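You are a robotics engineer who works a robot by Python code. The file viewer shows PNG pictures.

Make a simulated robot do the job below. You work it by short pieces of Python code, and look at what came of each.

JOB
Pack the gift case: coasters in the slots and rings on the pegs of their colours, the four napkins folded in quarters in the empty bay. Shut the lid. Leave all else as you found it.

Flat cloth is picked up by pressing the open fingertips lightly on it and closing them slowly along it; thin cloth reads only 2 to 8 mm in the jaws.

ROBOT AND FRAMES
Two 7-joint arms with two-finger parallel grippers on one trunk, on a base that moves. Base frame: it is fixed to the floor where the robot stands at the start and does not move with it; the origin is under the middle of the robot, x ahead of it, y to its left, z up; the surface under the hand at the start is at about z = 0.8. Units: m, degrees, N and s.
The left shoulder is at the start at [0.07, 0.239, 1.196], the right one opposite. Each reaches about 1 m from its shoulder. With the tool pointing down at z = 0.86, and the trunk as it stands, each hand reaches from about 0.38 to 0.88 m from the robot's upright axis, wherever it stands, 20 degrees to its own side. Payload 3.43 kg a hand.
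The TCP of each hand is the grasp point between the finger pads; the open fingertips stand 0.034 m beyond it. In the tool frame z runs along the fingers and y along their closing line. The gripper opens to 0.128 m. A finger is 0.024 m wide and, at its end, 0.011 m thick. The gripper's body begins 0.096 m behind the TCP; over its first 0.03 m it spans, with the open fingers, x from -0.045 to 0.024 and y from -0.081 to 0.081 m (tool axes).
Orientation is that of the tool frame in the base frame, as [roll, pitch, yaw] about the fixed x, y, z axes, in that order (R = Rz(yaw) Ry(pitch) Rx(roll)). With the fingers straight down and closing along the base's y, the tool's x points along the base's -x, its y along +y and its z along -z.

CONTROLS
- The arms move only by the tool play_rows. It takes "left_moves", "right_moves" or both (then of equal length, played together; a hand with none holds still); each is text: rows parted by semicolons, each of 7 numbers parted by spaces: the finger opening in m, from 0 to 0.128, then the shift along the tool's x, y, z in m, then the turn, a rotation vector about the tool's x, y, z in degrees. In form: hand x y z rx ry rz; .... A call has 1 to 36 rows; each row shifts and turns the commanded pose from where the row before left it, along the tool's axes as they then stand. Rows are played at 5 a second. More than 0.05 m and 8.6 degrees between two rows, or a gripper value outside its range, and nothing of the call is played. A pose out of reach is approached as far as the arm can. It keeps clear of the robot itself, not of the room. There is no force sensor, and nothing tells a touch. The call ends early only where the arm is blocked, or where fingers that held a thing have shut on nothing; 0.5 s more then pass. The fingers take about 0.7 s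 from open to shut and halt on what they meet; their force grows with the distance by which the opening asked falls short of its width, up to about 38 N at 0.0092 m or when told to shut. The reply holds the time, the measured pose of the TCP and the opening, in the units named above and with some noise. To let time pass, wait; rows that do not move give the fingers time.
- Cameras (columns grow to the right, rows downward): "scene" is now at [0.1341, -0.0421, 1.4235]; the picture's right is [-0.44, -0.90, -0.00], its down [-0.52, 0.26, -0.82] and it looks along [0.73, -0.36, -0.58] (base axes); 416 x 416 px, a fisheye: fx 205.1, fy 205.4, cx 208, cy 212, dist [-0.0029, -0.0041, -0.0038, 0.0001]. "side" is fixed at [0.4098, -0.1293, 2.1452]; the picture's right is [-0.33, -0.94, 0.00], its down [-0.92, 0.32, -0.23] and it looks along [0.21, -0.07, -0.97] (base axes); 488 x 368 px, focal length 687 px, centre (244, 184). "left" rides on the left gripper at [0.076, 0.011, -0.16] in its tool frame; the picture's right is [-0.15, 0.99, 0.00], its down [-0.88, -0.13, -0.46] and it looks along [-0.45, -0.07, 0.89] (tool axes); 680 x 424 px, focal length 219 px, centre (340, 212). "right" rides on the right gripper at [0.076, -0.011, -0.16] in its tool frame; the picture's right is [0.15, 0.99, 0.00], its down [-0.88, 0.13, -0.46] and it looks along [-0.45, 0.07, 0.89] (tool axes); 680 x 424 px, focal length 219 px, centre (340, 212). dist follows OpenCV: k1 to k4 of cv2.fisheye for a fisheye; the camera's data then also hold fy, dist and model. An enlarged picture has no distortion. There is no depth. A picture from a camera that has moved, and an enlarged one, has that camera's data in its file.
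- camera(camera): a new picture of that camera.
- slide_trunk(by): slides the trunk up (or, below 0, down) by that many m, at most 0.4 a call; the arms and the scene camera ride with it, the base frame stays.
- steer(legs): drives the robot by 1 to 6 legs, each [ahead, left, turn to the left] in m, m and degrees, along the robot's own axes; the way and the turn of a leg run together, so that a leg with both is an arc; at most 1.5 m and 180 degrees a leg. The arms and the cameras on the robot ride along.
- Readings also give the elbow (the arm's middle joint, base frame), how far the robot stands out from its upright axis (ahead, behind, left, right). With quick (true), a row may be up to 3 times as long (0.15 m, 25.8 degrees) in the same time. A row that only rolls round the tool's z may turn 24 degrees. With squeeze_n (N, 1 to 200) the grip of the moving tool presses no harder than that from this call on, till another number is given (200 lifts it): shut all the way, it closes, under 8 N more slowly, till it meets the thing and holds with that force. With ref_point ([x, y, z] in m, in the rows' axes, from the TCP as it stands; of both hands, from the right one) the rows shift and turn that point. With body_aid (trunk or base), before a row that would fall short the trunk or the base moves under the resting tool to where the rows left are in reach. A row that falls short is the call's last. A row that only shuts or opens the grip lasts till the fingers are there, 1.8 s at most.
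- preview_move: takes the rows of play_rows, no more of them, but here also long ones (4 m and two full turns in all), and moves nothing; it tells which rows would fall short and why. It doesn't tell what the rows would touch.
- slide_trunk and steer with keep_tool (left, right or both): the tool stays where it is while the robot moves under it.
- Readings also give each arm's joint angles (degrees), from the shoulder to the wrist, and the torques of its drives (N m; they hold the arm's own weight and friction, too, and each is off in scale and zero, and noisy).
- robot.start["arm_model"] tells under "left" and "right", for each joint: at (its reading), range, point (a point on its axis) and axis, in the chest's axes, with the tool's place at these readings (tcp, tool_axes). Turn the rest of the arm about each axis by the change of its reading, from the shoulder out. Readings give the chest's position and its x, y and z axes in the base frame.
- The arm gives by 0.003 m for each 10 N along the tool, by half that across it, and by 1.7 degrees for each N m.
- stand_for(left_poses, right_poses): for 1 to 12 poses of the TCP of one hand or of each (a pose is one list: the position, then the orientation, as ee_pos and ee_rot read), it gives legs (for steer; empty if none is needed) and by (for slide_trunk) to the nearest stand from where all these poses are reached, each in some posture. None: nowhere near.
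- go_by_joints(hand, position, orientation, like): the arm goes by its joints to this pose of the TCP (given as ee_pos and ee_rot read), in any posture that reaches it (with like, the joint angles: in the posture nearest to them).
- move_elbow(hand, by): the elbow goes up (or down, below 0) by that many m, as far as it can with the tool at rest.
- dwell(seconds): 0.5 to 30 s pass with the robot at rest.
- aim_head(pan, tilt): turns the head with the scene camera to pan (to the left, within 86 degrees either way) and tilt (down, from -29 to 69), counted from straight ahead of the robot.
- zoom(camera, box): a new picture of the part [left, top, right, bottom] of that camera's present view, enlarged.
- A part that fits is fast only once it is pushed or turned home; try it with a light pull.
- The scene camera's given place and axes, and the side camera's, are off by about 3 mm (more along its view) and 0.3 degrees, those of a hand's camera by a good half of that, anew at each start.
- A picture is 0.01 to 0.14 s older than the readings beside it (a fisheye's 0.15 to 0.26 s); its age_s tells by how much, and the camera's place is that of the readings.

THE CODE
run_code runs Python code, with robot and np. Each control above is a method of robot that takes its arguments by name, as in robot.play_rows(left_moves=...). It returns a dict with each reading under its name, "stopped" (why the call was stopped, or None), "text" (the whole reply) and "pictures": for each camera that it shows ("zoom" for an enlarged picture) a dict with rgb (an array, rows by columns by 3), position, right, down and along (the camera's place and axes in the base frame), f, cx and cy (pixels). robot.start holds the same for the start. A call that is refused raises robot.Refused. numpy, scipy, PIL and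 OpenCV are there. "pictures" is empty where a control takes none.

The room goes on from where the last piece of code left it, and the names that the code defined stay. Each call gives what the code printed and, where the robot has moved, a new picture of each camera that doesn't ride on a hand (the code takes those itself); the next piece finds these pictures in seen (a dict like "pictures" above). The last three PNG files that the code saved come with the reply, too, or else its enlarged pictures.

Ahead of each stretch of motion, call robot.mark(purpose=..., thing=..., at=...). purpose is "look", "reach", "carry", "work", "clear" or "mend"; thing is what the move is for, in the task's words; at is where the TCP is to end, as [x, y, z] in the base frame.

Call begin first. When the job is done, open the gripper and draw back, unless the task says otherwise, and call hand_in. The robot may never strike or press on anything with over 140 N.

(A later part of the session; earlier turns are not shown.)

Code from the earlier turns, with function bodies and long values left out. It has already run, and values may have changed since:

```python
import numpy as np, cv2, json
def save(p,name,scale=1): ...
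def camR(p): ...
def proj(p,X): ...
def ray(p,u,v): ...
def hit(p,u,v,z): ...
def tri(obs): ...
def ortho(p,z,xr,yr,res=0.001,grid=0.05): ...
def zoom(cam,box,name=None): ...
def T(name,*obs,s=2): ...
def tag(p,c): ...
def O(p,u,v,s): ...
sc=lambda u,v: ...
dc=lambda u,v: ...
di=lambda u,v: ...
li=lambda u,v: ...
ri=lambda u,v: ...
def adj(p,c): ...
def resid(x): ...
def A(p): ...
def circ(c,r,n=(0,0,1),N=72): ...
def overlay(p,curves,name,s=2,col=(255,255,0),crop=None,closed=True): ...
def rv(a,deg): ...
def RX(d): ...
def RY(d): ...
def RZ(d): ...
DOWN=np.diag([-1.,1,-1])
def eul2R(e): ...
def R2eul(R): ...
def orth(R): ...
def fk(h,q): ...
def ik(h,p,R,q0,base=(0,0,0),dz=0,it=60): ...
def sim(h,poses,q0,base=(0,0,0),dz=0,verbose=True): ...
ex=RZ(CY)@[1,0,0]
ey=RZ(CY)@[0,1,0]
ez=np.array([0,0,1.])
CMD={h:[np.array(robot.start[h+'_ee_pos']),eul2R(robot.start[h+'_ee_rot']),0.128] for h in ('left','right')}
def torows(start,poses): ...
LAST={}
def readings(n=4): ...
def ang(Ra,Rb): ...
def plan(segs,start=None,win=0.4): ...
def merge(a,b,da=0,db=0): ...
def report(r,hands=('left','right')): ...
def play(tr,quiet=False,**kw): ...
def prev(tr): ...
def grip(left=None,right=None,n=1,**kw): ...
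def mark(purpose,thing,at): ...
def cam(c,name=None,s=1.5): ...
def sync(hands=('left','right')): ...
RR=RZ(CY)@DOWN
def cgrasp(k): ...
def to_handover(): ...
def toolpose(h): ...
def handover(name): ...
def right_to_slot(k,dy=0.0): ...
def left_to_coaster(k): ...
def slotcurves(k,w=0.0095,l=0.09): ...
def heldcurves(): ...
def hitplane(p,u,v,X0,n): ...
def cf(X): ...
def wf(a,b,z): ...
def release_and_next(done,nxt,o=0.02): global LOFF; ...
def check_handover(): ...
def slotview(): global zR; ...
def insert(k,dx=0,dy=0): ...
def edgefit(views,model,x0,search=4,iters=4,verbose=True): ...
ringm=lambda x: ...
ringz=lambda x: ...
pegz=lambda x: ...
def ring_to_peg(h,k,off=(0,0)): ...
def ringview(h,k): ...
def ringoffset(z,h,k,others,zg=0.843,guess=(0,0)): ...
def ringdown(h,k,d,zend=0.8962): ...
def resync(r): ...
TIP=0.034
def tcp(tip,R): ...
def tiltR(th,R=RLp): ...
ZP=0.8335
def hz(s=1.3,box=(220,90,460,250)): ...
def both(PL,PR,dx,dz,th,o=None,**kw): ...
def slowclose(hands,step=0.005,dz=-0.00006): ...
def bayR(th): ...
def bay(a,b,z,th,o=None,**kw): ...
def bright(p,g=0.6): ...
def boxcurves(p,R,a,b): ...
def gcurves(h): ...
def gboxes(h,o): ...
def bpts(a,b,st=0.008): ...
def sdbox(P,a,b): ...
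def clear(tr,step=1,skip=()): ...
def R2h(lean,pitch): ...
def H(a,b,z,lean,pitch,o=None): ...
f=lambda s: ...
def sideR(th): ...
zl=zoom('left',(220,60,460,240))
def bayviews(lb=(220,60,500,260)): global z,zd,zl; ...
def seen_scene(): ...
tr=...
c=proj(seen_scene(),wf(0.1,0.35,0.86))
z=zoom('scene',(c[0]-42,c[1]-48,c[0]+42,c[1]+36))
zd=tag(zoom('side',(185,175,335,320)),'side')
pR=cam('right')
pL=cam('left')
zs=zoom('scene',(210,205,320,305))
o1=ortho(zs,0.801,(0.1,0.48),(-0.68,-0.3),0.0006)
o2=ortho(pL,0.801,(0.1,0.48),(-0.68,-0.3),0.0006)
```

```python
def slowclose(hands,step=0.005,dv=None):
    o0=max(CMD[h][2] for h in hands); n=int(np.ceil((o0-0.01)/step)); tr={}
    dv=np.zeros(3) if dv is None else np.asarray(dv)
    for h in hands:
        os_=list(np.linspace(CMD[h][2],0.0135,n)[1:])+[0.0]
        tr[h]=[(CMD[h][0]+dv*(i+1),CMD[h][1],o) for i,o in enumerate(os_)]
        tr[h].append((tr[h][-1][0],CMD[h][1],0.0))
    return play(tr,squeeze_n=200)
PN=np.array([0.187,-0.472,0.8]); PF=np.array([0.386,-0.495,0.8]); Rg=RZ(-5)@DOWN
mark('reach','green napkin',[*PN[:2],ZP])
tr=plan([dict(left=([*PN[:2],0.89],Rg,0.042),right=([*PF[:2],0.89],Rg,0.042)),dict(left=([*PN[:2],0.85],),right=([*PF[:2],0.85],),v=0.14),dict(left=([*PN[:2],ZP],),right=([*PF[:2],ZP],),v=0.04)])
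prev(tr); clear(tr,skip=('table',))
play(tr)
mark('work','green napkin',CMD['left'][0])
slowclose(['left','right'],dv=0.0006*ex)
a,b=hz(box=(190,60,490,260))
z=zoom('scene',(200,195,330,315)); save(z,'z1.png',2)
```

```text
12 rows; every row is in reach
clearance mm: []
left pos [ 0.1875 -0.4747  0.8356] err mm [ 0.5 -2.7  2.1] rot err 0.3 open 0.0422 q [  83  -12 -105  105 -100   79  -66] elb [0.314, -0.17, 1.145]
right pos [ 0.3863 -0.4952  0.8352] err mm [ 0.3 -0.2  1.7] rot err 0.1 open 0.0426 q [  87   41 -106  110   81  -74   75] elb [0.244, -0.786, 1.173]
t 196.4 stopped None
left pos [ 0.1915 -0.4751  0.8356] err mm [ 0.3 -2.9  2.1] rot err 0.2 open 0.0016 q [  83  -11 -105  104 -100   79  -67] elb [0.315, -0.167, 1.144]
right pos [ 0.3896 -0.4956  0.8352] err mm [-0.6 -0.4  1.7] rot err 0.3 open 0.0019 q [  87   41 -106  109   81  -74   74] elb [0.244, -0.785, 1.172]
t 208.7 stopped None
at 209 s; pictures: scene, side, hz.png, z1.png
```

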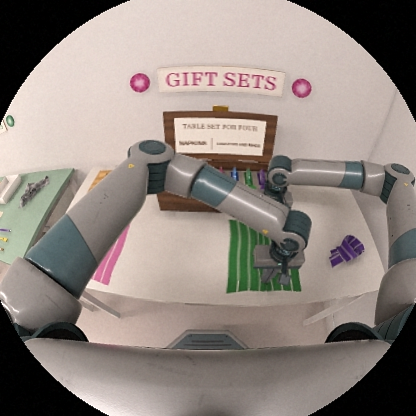

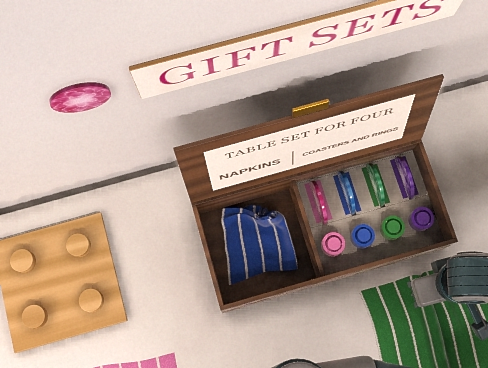

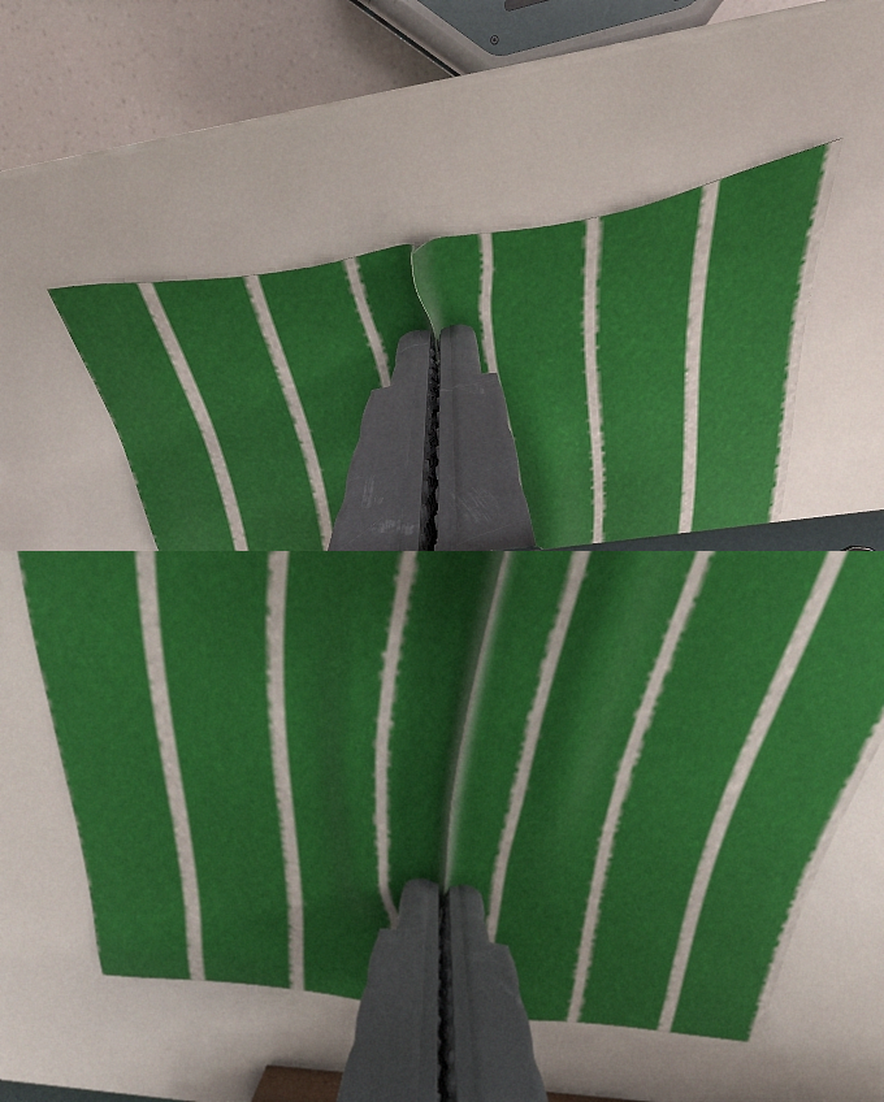

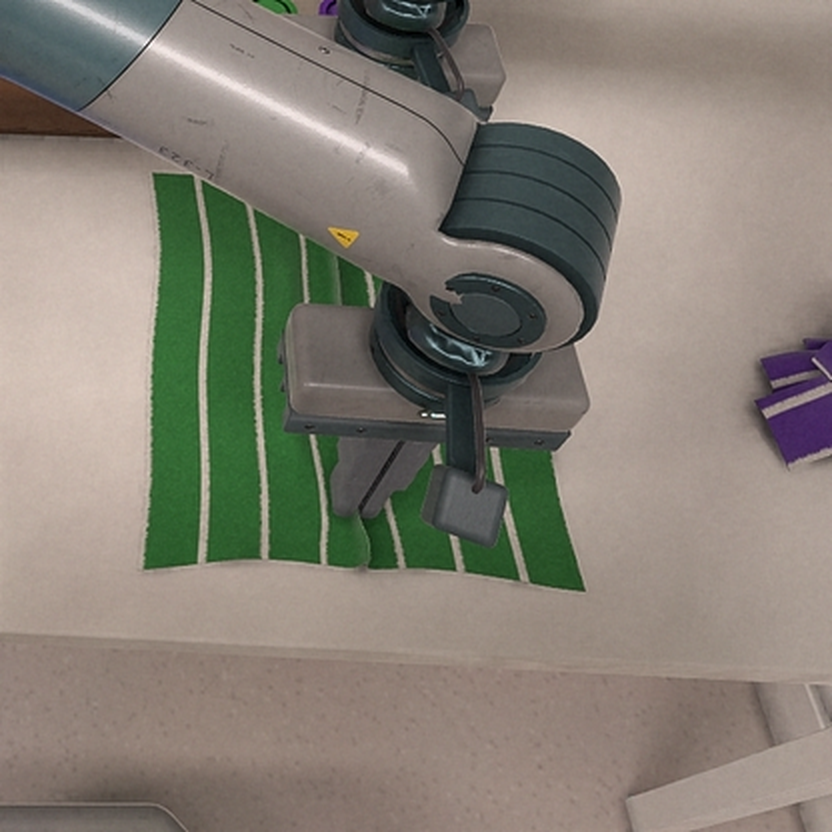

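```python
CMD['left'][0]=CMD['left'][0]+[0.0005,-0.0027,0]
def fold_side(sign,hang,L=0.135):
    tips={h:CMD[h][0]*[1,1,0]+[0,0,0.8] for h in ('left','right')}
    c=(tips['left']+tips['right'])/2; half=np.linalg.norm(tips['left']-tips['right'])/2
    sg={h:np.sign((tips[h]-c)@ex) for h in tips}
    def S(dy,dz,th,o=None,**kw):
        R=sideR(sign*th); return dict(**{h:(tcp(c+sg[h]*half*ex+dy*ey+dz*ez,R),R,o) for h in tips},**kw)
    up=dict(**{h:(CMD[h][0]+[0,0,0.03],) for h in tips},v=0.1)
    lay=[up,S(hang*0.5,0.10,3,v=0.14),S(hang,0.135,10,v=0.12),S(hang+sign*0.035,0.103,17,v=0.08),S(hang+sign*0.088,0.05,25,v=0.08),S(hang+sign*L,0.012,30,v=0.08)]
    rel=[S(hang+sign*(L+0.002),0.016,30,o=0.026,T=0.7),S(hang+sign*(L+0.025),0.03,30,o=0.026,v=0.07),S(hang+sign*(L+0.035),0.07,24,o=0.03,v=0.14)]
    return lay,rel,c+(hang+sign*(L-0.05))*ey
lay,rel,cm=fold_side(1,0.05)
tr=plan(lay); prev(tr); clear(tr,skip=('table',))
mark('work','green napkin',tr['left'][-1][0])
play(tr)
a,b=hz(box=(190,60,490,260))
z=zoom('scene',(170,195,300,315)); save(z,'z1.png',2)
```

```text
21 rows; every row is in reach
clearance mm: [(('right', 'front'), 33, 'block', 20)]
left pos [ 0.2034 -0.2769  0.8414] err mm [ 0.3  0.7 -0. ] rot err 0.3 open 0.0016 q [  72   36 -101  136 -122   57  -78] elb [0.256, 0.171, 1.085]
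right pos [ 0.4027 -0.2903  0.8416] err mm [ 0.4 -1.1  0.2] rot err 0.3 open 0.0019 q [  88   -3 -112   79   90  -98   86] elb [0.328, -0.4789, 1.174]
t 214.3 stopped None
at 214 s; pictures: scene, side, hz.png, z1.png
```

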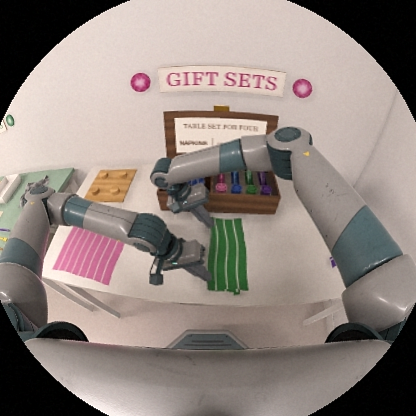

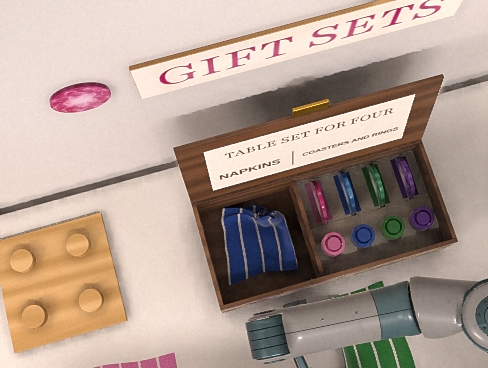

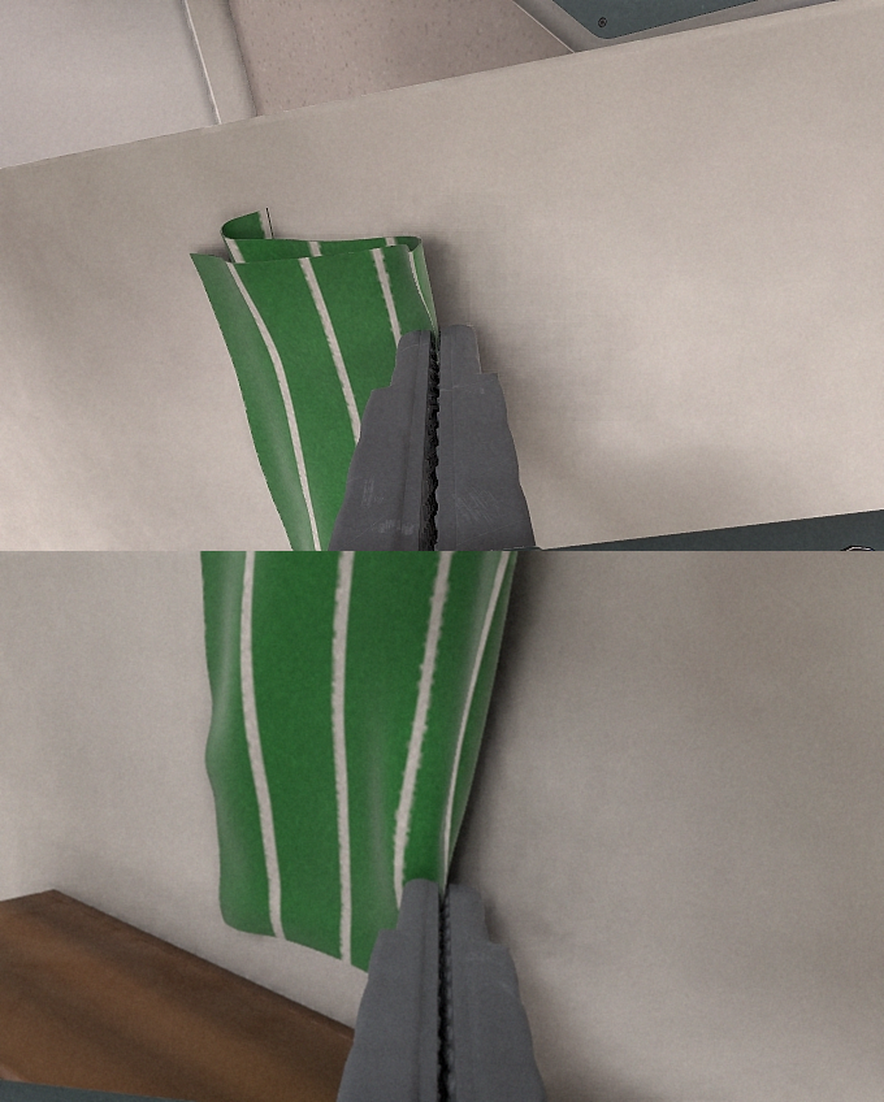

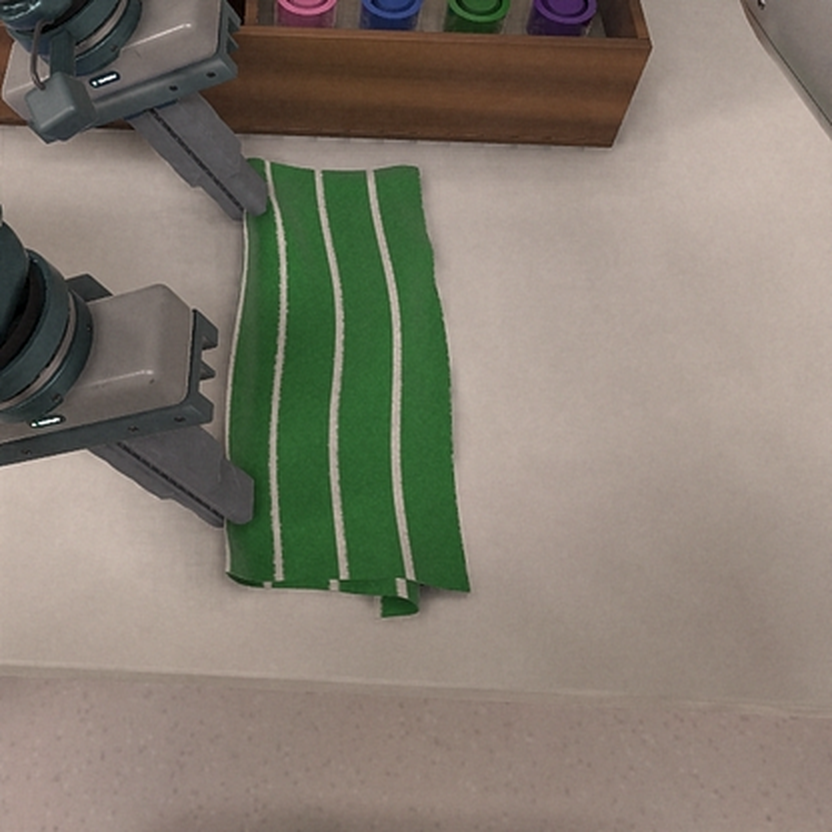

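```python
TP={h:CMD[h][0]+TIP*CMD[h][1][:,2] for h in ('left','right')}
def mv(TP,d,R,o=None,**kw): return dict(**{h:(tcp(TP[h]+d,R),R,o) for h in TP},**kw)
tr=plan([mv(TP,0.07*ey-0.002*ez,sideR(24),v=0.06)]); prev(tr); clear(tr,skip=('table',))
mark('mend','green napkin',tr['left'][-1][0])
play(tr)
a,b=hz(box=(190,60,490,260))
z=zoom('scene',(150,195,280,315)); save(z,'z1.png',2)
```

```text
8 rows; every row is in reach
clearance mm: [(('right', 'front'), 33, 'block', 0)]
left pos [ 0.2067 -0.2102  0.8407] err mm [-0.3  0.7 -0.4] rot err 0.1 open 0.0016 q [  76   43 -103  139 -118   59  -83] elb [0.231, 0.217, 1.112]
right pos [ 0.4067 -0.2233  0.8408] err mm [ 0.5 -0.8 -0.3] rot err 0.1 open 0.0019 q [  87   -8 -109   72   90  -95   84] elb [0.32, -0.437, 1.168]
t 216.3 stopped None
at 216 s; pictures: scene, side, hz.png, z1.png
```

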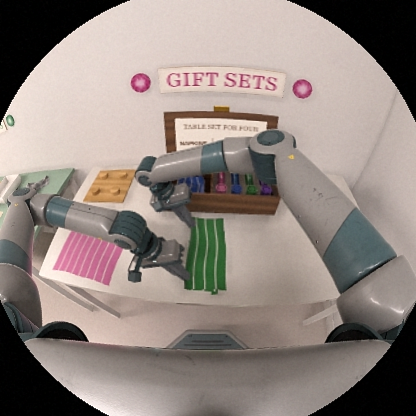

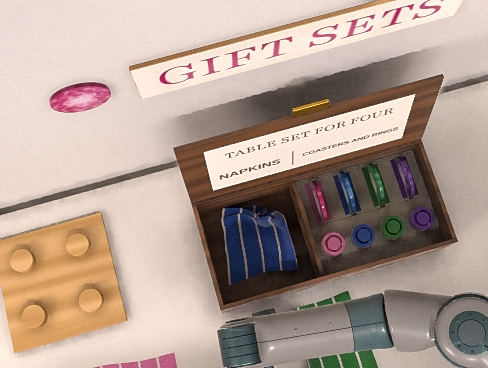

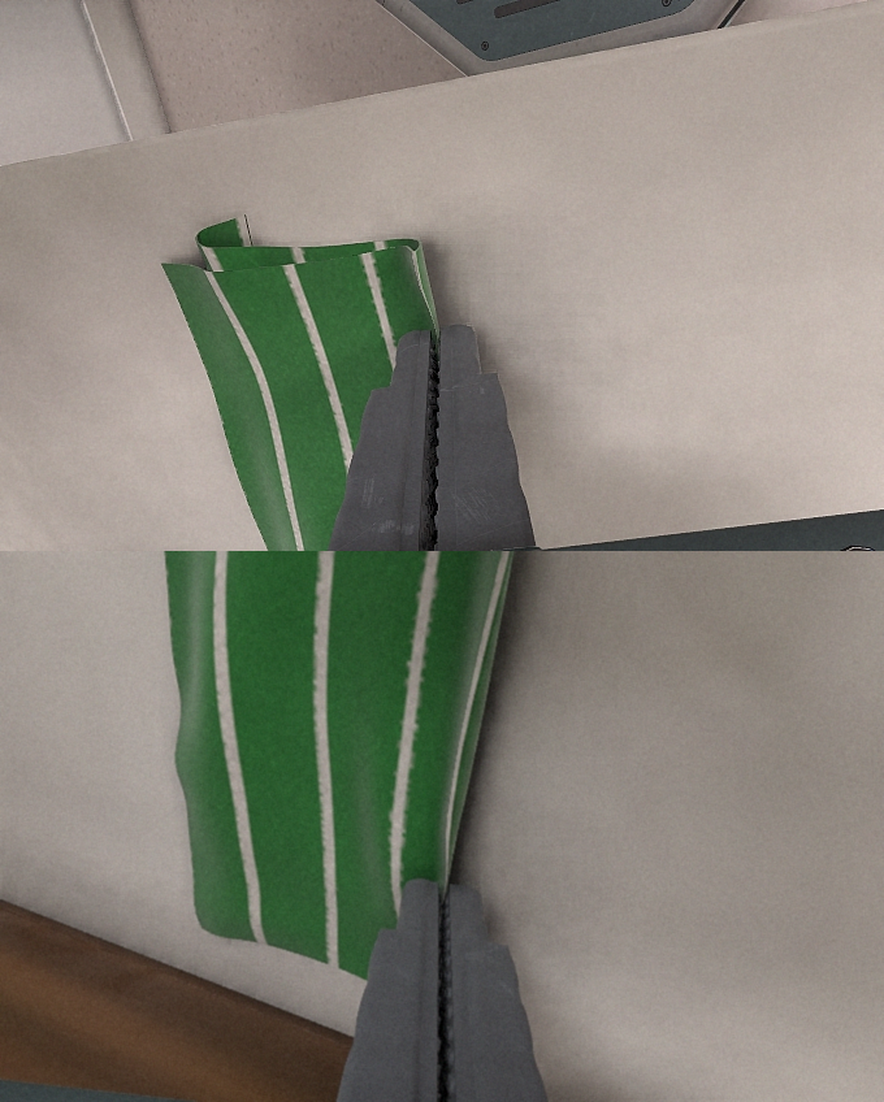

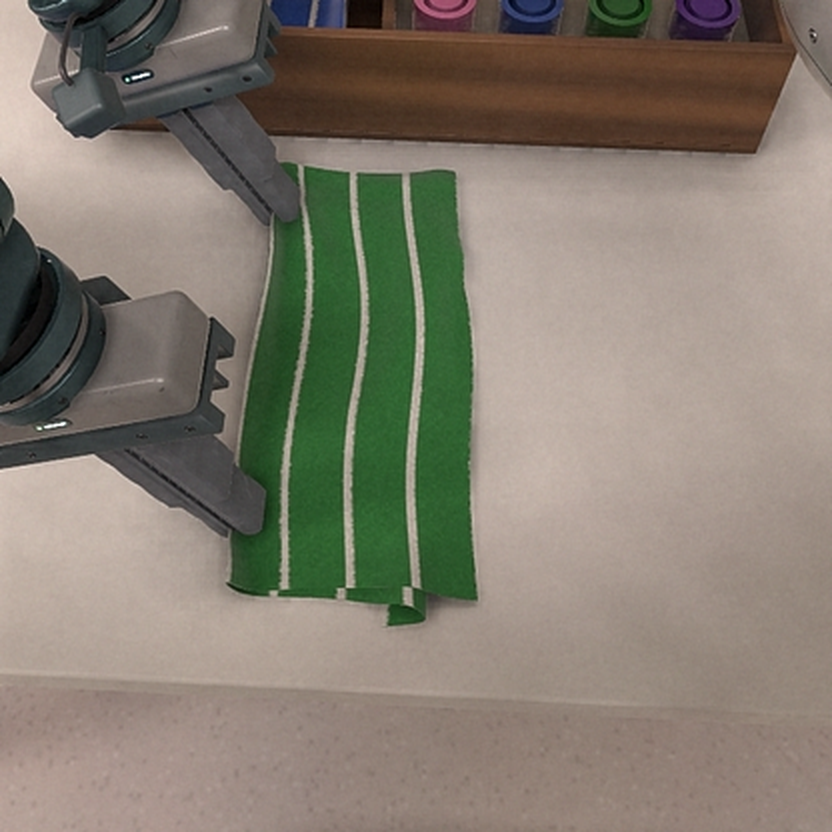

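```python
TP={h:(CMD[h][0]+TIP*CMD[h][1][:,2])*[1,1,0]+[0,0,0.8] for h in ('left','right')}
tr=plan([mv(TP,-0.01*ey+0.07*ez,sideR(10),v=0.12),mv(TP,0.0*ey+0.145*ez,sideR(-5),v=0.12)]); prev(tr); clear(tr,skip=('table',))
mark('mend','green napkin',tr['left'][-1][0])
play(tr)
a,b=hz(box=(220,60,460,220))
z=zoom('scene',(150,195,260,305)); save(z,'z1.png',2)
```

```text
8 rows; every row is in reach
clearance mm: []
left pos [ 0.2056 -0.2276  0.9781] err mm [-0.4  0.1 -0.8] rot err 0.1 open 0.0016 q [100  20 -96 136 -84  86 -68] elb [0.314, 0.0661, 1.264]
right pos [ 0.4054 -0.2409  0.9783] err mm [ 0.2 -1.6 -0.6] rot err 0.2 open 0.0019 q [ 94  12 -93  96  94 -83  86] elb [0.326, -0.591, 1.227]
t 218.4 stopped None
at 220 s; pictures: scene, side, hz.png, z1.png
```

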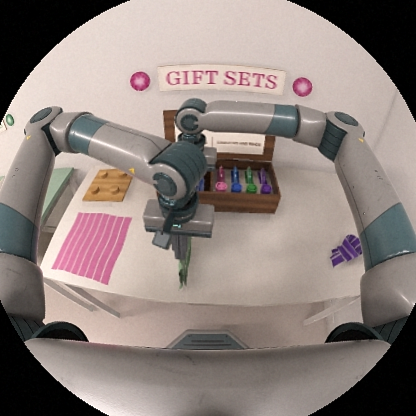

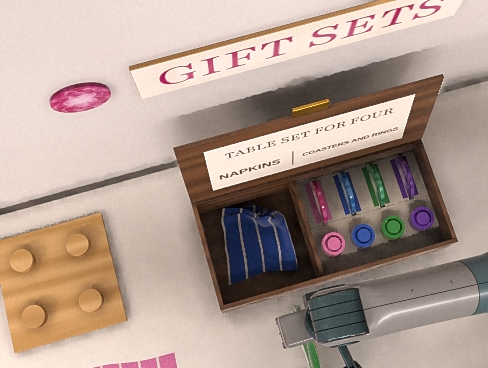

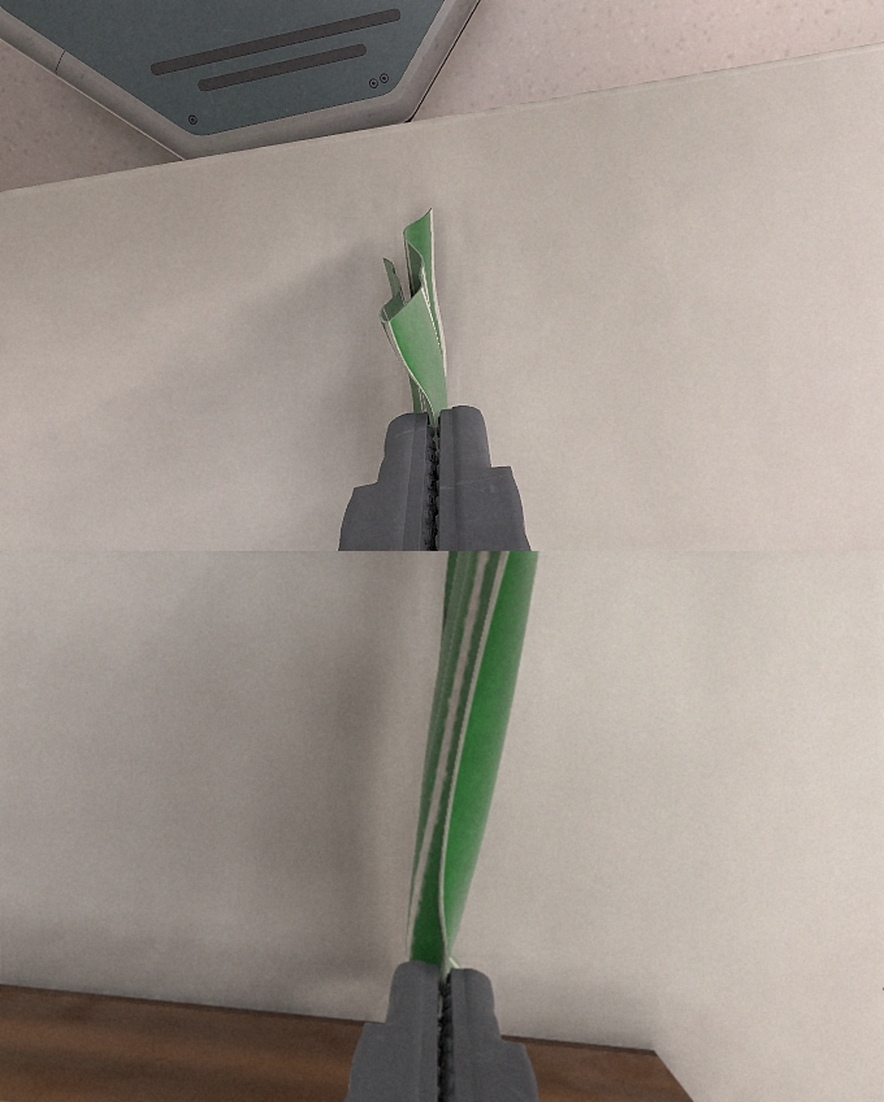

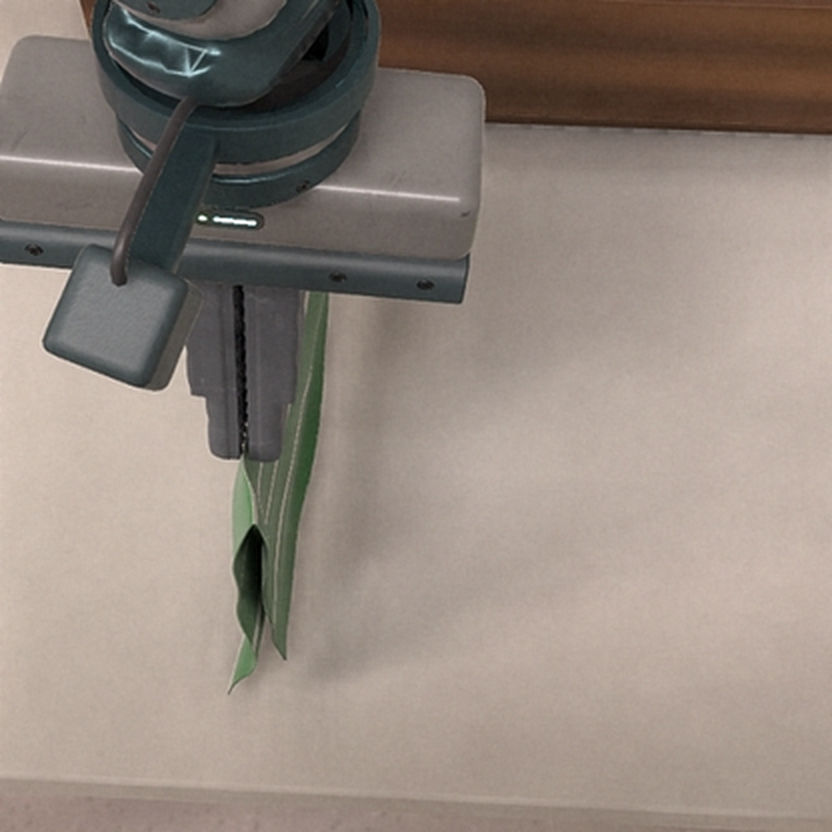

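```python
tr=plan([mv(TP,-0.02*ey+0.126*ez,sideR(-10),v=0.1),mv(TP,-0.08*ey+0.097*ez,sideR(-17),v=0.1),mv(TP,-0.125*ey+0.052*ez,sideR(-22),v=0.09),mv(TP,-0.165*ey+0.012*ez,sideR(-25),v=0.08)]); prev(tr); clear(tr,skip=('table',))
mark('work','green napkin',tr['left'][-1][0])
play(tr)
a,b=hz(box=(220,60,500,240))
z=zoom('scene',(160,195,290,315)); save(z,'z1.png',2)
```

```text
15 rows; every row is in reach
clearance mm: []
left pos [ 0.1958 -0.4034  0.8422] err mm [ 0.1  0.4 -0.6] rot err 0.2 open 0.0016 q [  88  -17 -111   99  -85   93  -67] elb [0.305, -0.206, 1.174]
right pos [ 0.395  -0.417   0.8423] err mm [ 0.1 -1.6 -0.5] rot err 0.2 open 0.0019 q [ 76  44 -92 109  86 -59  66] elb [0.22, -0.804, 1.113]
t 223.7 stopped None
at 224 s; pictures: scene, side, hz.png, z1.png
```

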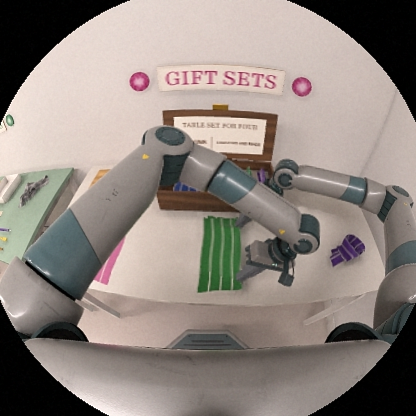

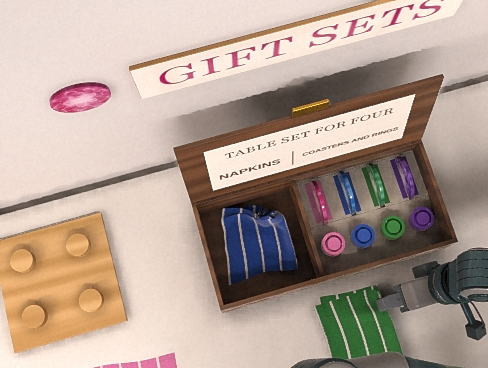

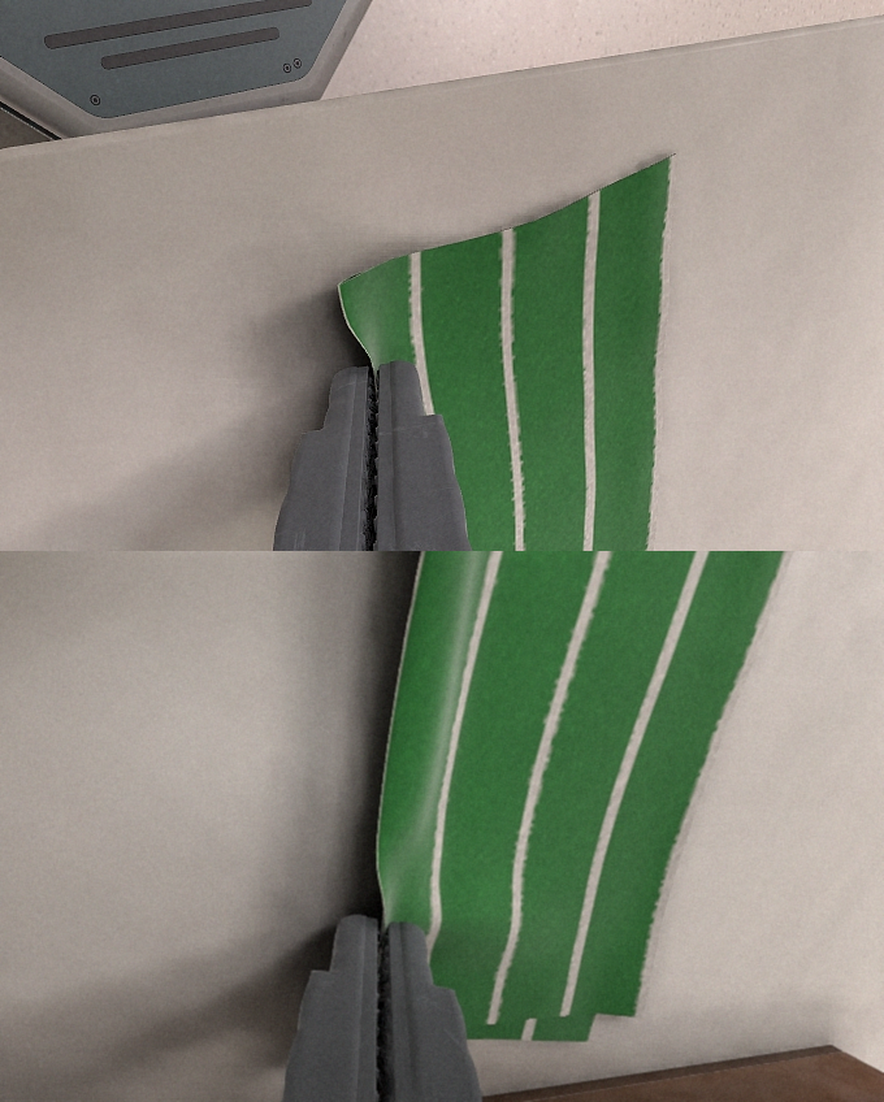

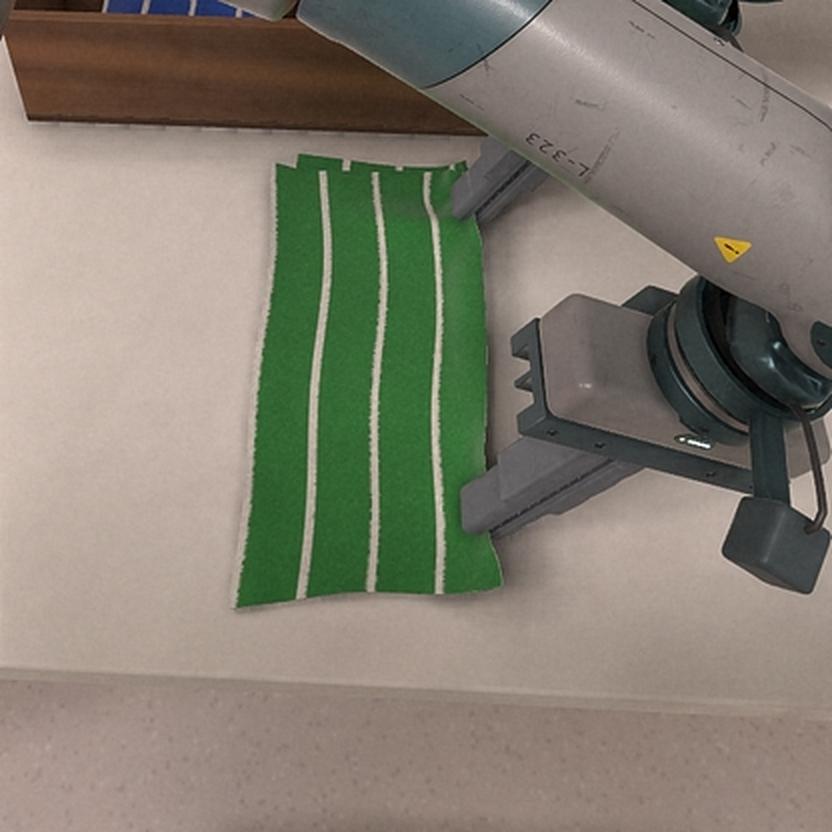

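```python
def T2(P,lean,pitch=0,o=None,yaw=0):
    R=RZ(yaw)@R2h(lean,pitch); return (tcp(P,R),R,o)
LL,LR=11,-14
ML=np.array([0.299,-0.308,0.8]); MR=np.array([0.295,-0.378,0.8])
rel=[mv(TP,-0.167*ey+0.016*ez,sideR(-25),o=0.026,T=0.7),mv(TP,-0.188*ey+0.03*ez,sideR(-25),o=0.026,v=0.07),mv(TP,-0.19*ey+0.065*ez,sideR(-18),o=0.03,v=0.14)]
midL=(tcp(np.array([0.225,-0.285,0.885]),RZ(42)@DOWN),RZ(42)@DOWN,0.04); Rm=rv(ex,16)@RZ(42)@DOWN; midR=(tcp(np.array([0.35,-0.42,0.88]),Rm),Rm,0.04)
tr=plan(rel+[dict(left=midL,right=midR),dict(left=T2(ML+[0,0.005,0.05],LL,0,0.048),right=T2(MR+[0,-0.005,0.05],LR,0,0.048))])
prev(tr); clear(tr,skip=('table',))
clear({'left':[T2(ML,LL,0,0.048)],'right':[T2(MR,LR,0,0.048)]},skip=('table',))
```

```text
21 rows; every row is in reach
clearance mm: [('hands', 20, 'cam/block', 20)]
clearance mm: [('hands', 14, 'cam/block', 0)]
at 224 s; pictures: scene, side
```

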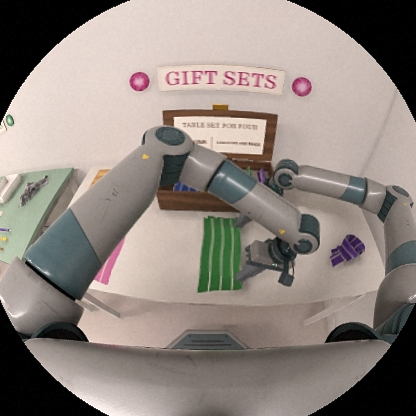

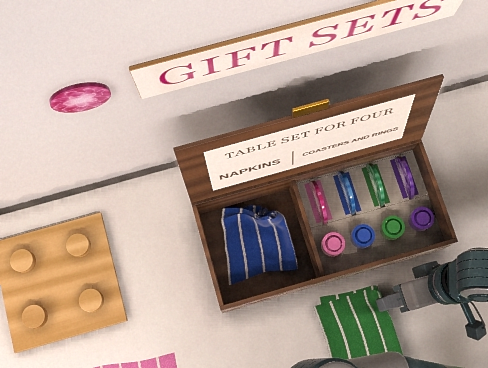

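```python
LL,LR=12,-15
tr=plan(rel+[dict(left=midL,right=midR),dict(left=T2(ML+[0,0.005,0.05],LL,0,0.048),right=T2(MR+[0,-0.005,0.05],LR,0,0.048))])
mark('reach','green napkin',T2(ML,LL)[0])
play(tr)
pL=cam('left'); pR=cam('right')
z=zoom('scene',(160,195,290,315)); save(z,'z1.png',2)
save(np.hstack([ortho(p,0.803,(0.12,0.48),(-0.47,-0.21),0.0005) for p in (pL,pR)]),'o1.png',1.2)
```

```text
left pos [ 0.2996 -0.2945  0.8828] err mm [ 0.2  1.4 -0.5] rot err 0.2 open 0.047 q [  86   24  -98  120 -100   71    5] elb [0.31, 0.091, 1.16]
right pos [ 0.2944 -0.3924  0.8821] err mm [-0.1 -0.6 -0.7] rot err 0.1 open 0.0483 q [ 84  41 -97 128  79 -69   1] elb [0.243, -0.786, 1.154]
t 230.5 stopped None
at 230 s; pictures: scene, side, z1.png, o1.png
```

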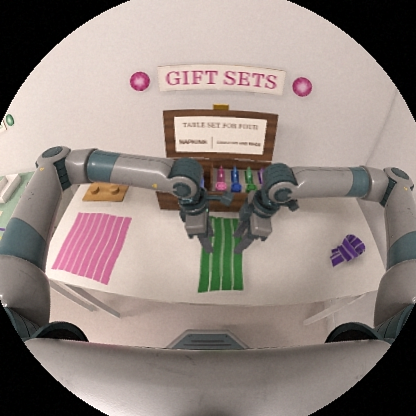

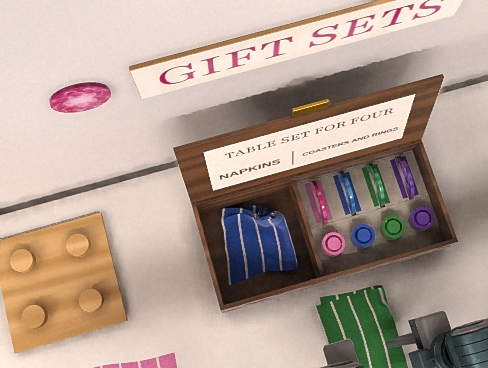

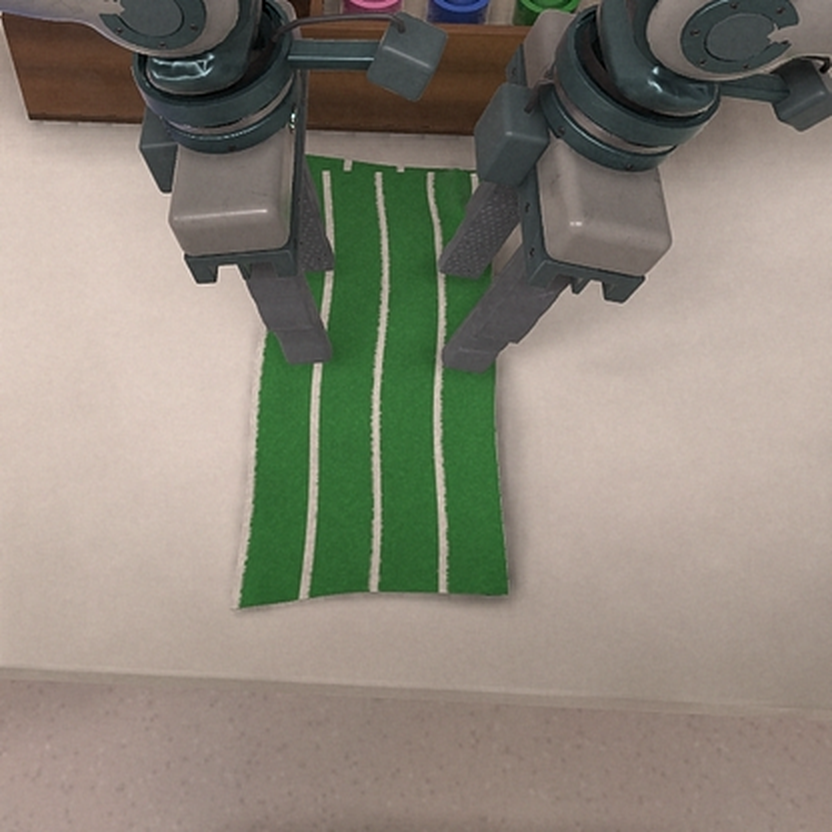

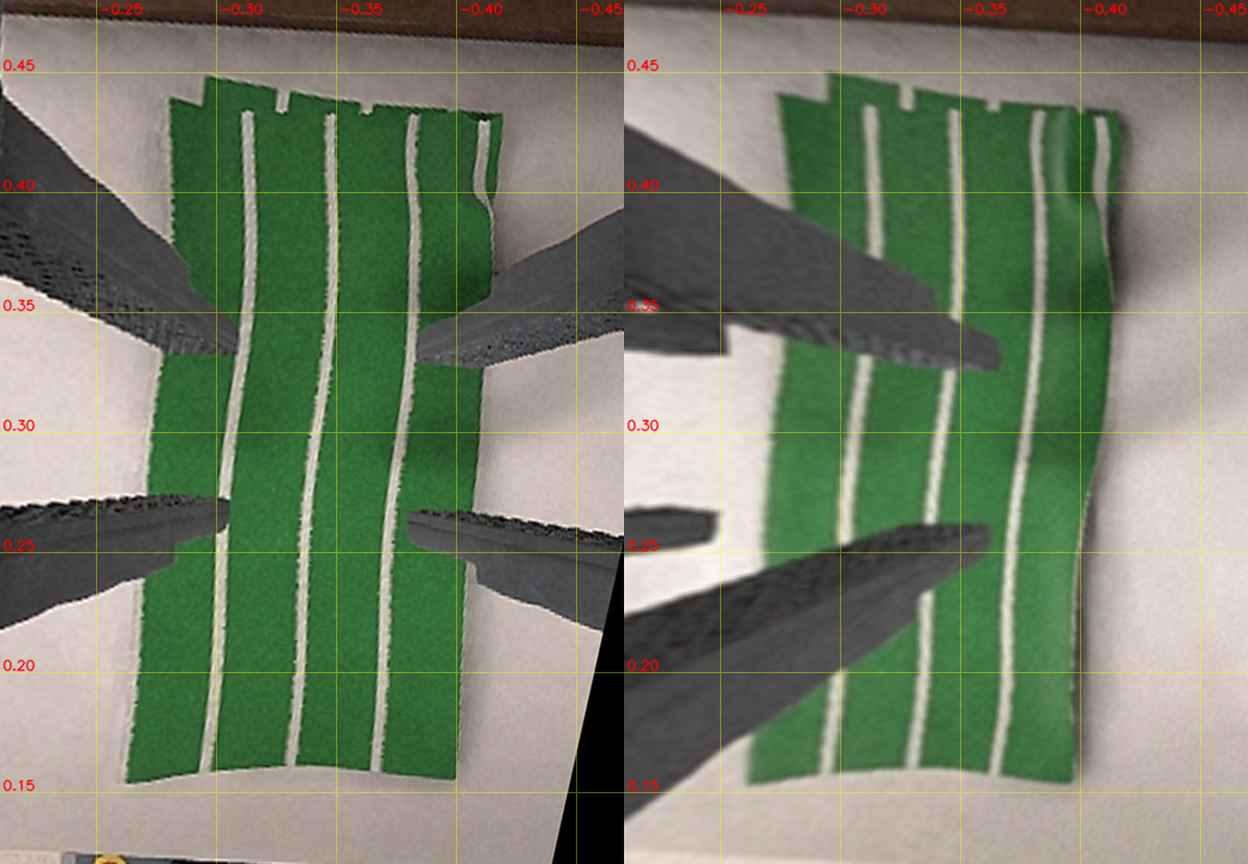

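```python
CMD['left'][0]=CMD['left'][0]+[0,0.0007,0]; CMD['right'][0]=CMD['right'][0]+[0,-0.0009,0]
ML=np.array([0.301,-0.313,0.8]); MR=np.array([0.296,-0.383,0.8])
def press2(ML,MR,o=0.048,zl=0.0018,zr=0.0022):
    tr=plan([dict(left=T2(ML+[0,0,0.018],LL,0,o),right=T2(MR+[0,0,0.018],LR,0,o),v=0.12),dict(left=T2(ML+[0,0,zl],LL,0,o),right=T2(MR+[0,0,zr],LR,0,o),v=0.04)])
    prev(tr); clear(tr,skip=('table',)); play(tr); print(LAST['left_joint torques'],LAST['right_joint torques'])
press2(ML,MR)
```

```text
6 rows; every row is in reach
clearance mm: [('hands', 18, 'cam/block', 5)]
left pos [ 0.3016 -0.3051  0.8377] err mm [0.2 0.8 2.6] rot err 0.3 open 0.047 q [  82   22 -102  117 -105   68    4] elb [0.311, 0.077, 1.133]
right pos [ 0.2957 -0.3917  0.8373] err mm [0.2 0.1 2.3] rot err 0.0 open 0.048 q [ 79  40 -99 126  73 -67   0] elb [0.24, -0.782, 1.125]
t 231.9 stopped None
[23.81, 0.39, 4.1, 2.2, 0.21, -0.05, -0.22] [17.77, 1.09, 6.89, 0.49, 0.17, 0.18, -0.06]
at 232 s; pictures: scene, side
```

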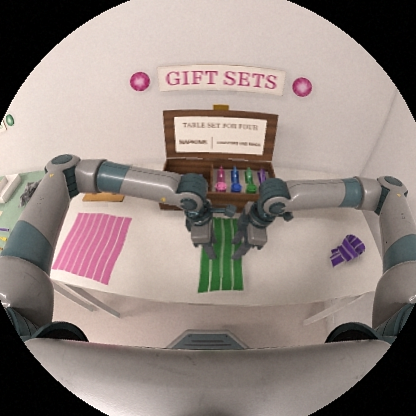

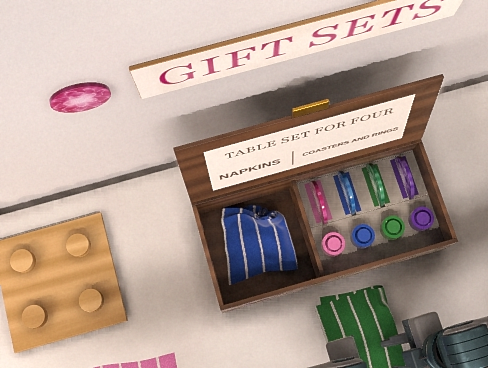

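```python
mark('work','green napkin',CMD['left'][0])
slowclose(['left','right'],step=0.006)
pL=cam('left'); pR=cam('right')
a,b=hz(box=(190,60,490,260))
z=zoom('scene',(170,205,280,305)); save(z,'z1.png',2)
save(np.hstack([ortho(p,0.803,(0.12,0.48),(-0.47,-0.21),0.0005) for p in (pL,pR)]),'o1.png',1.2)
```

```text
left pos [ 0.3016 -0.3052  0.8377] err mm [0.2 0.7 2.6] rot err 0.3 open 0.0086 q [  82   22 -102  117 -105   68    4] elb [0.311, 0.077, 1.132]
right pos [ 0.2956 -0.3918  0.8373] err mm [ 0.1 -0.   2.3] rot err 0.3 open 0.0022 q [ 79  40 -99 126  73 -67   0] elb [0.24, -0.783, 1.124]
t 248.4 stopped None
at 248 s; pictures: scene, side, hz.png, z1.png, o1.png
```

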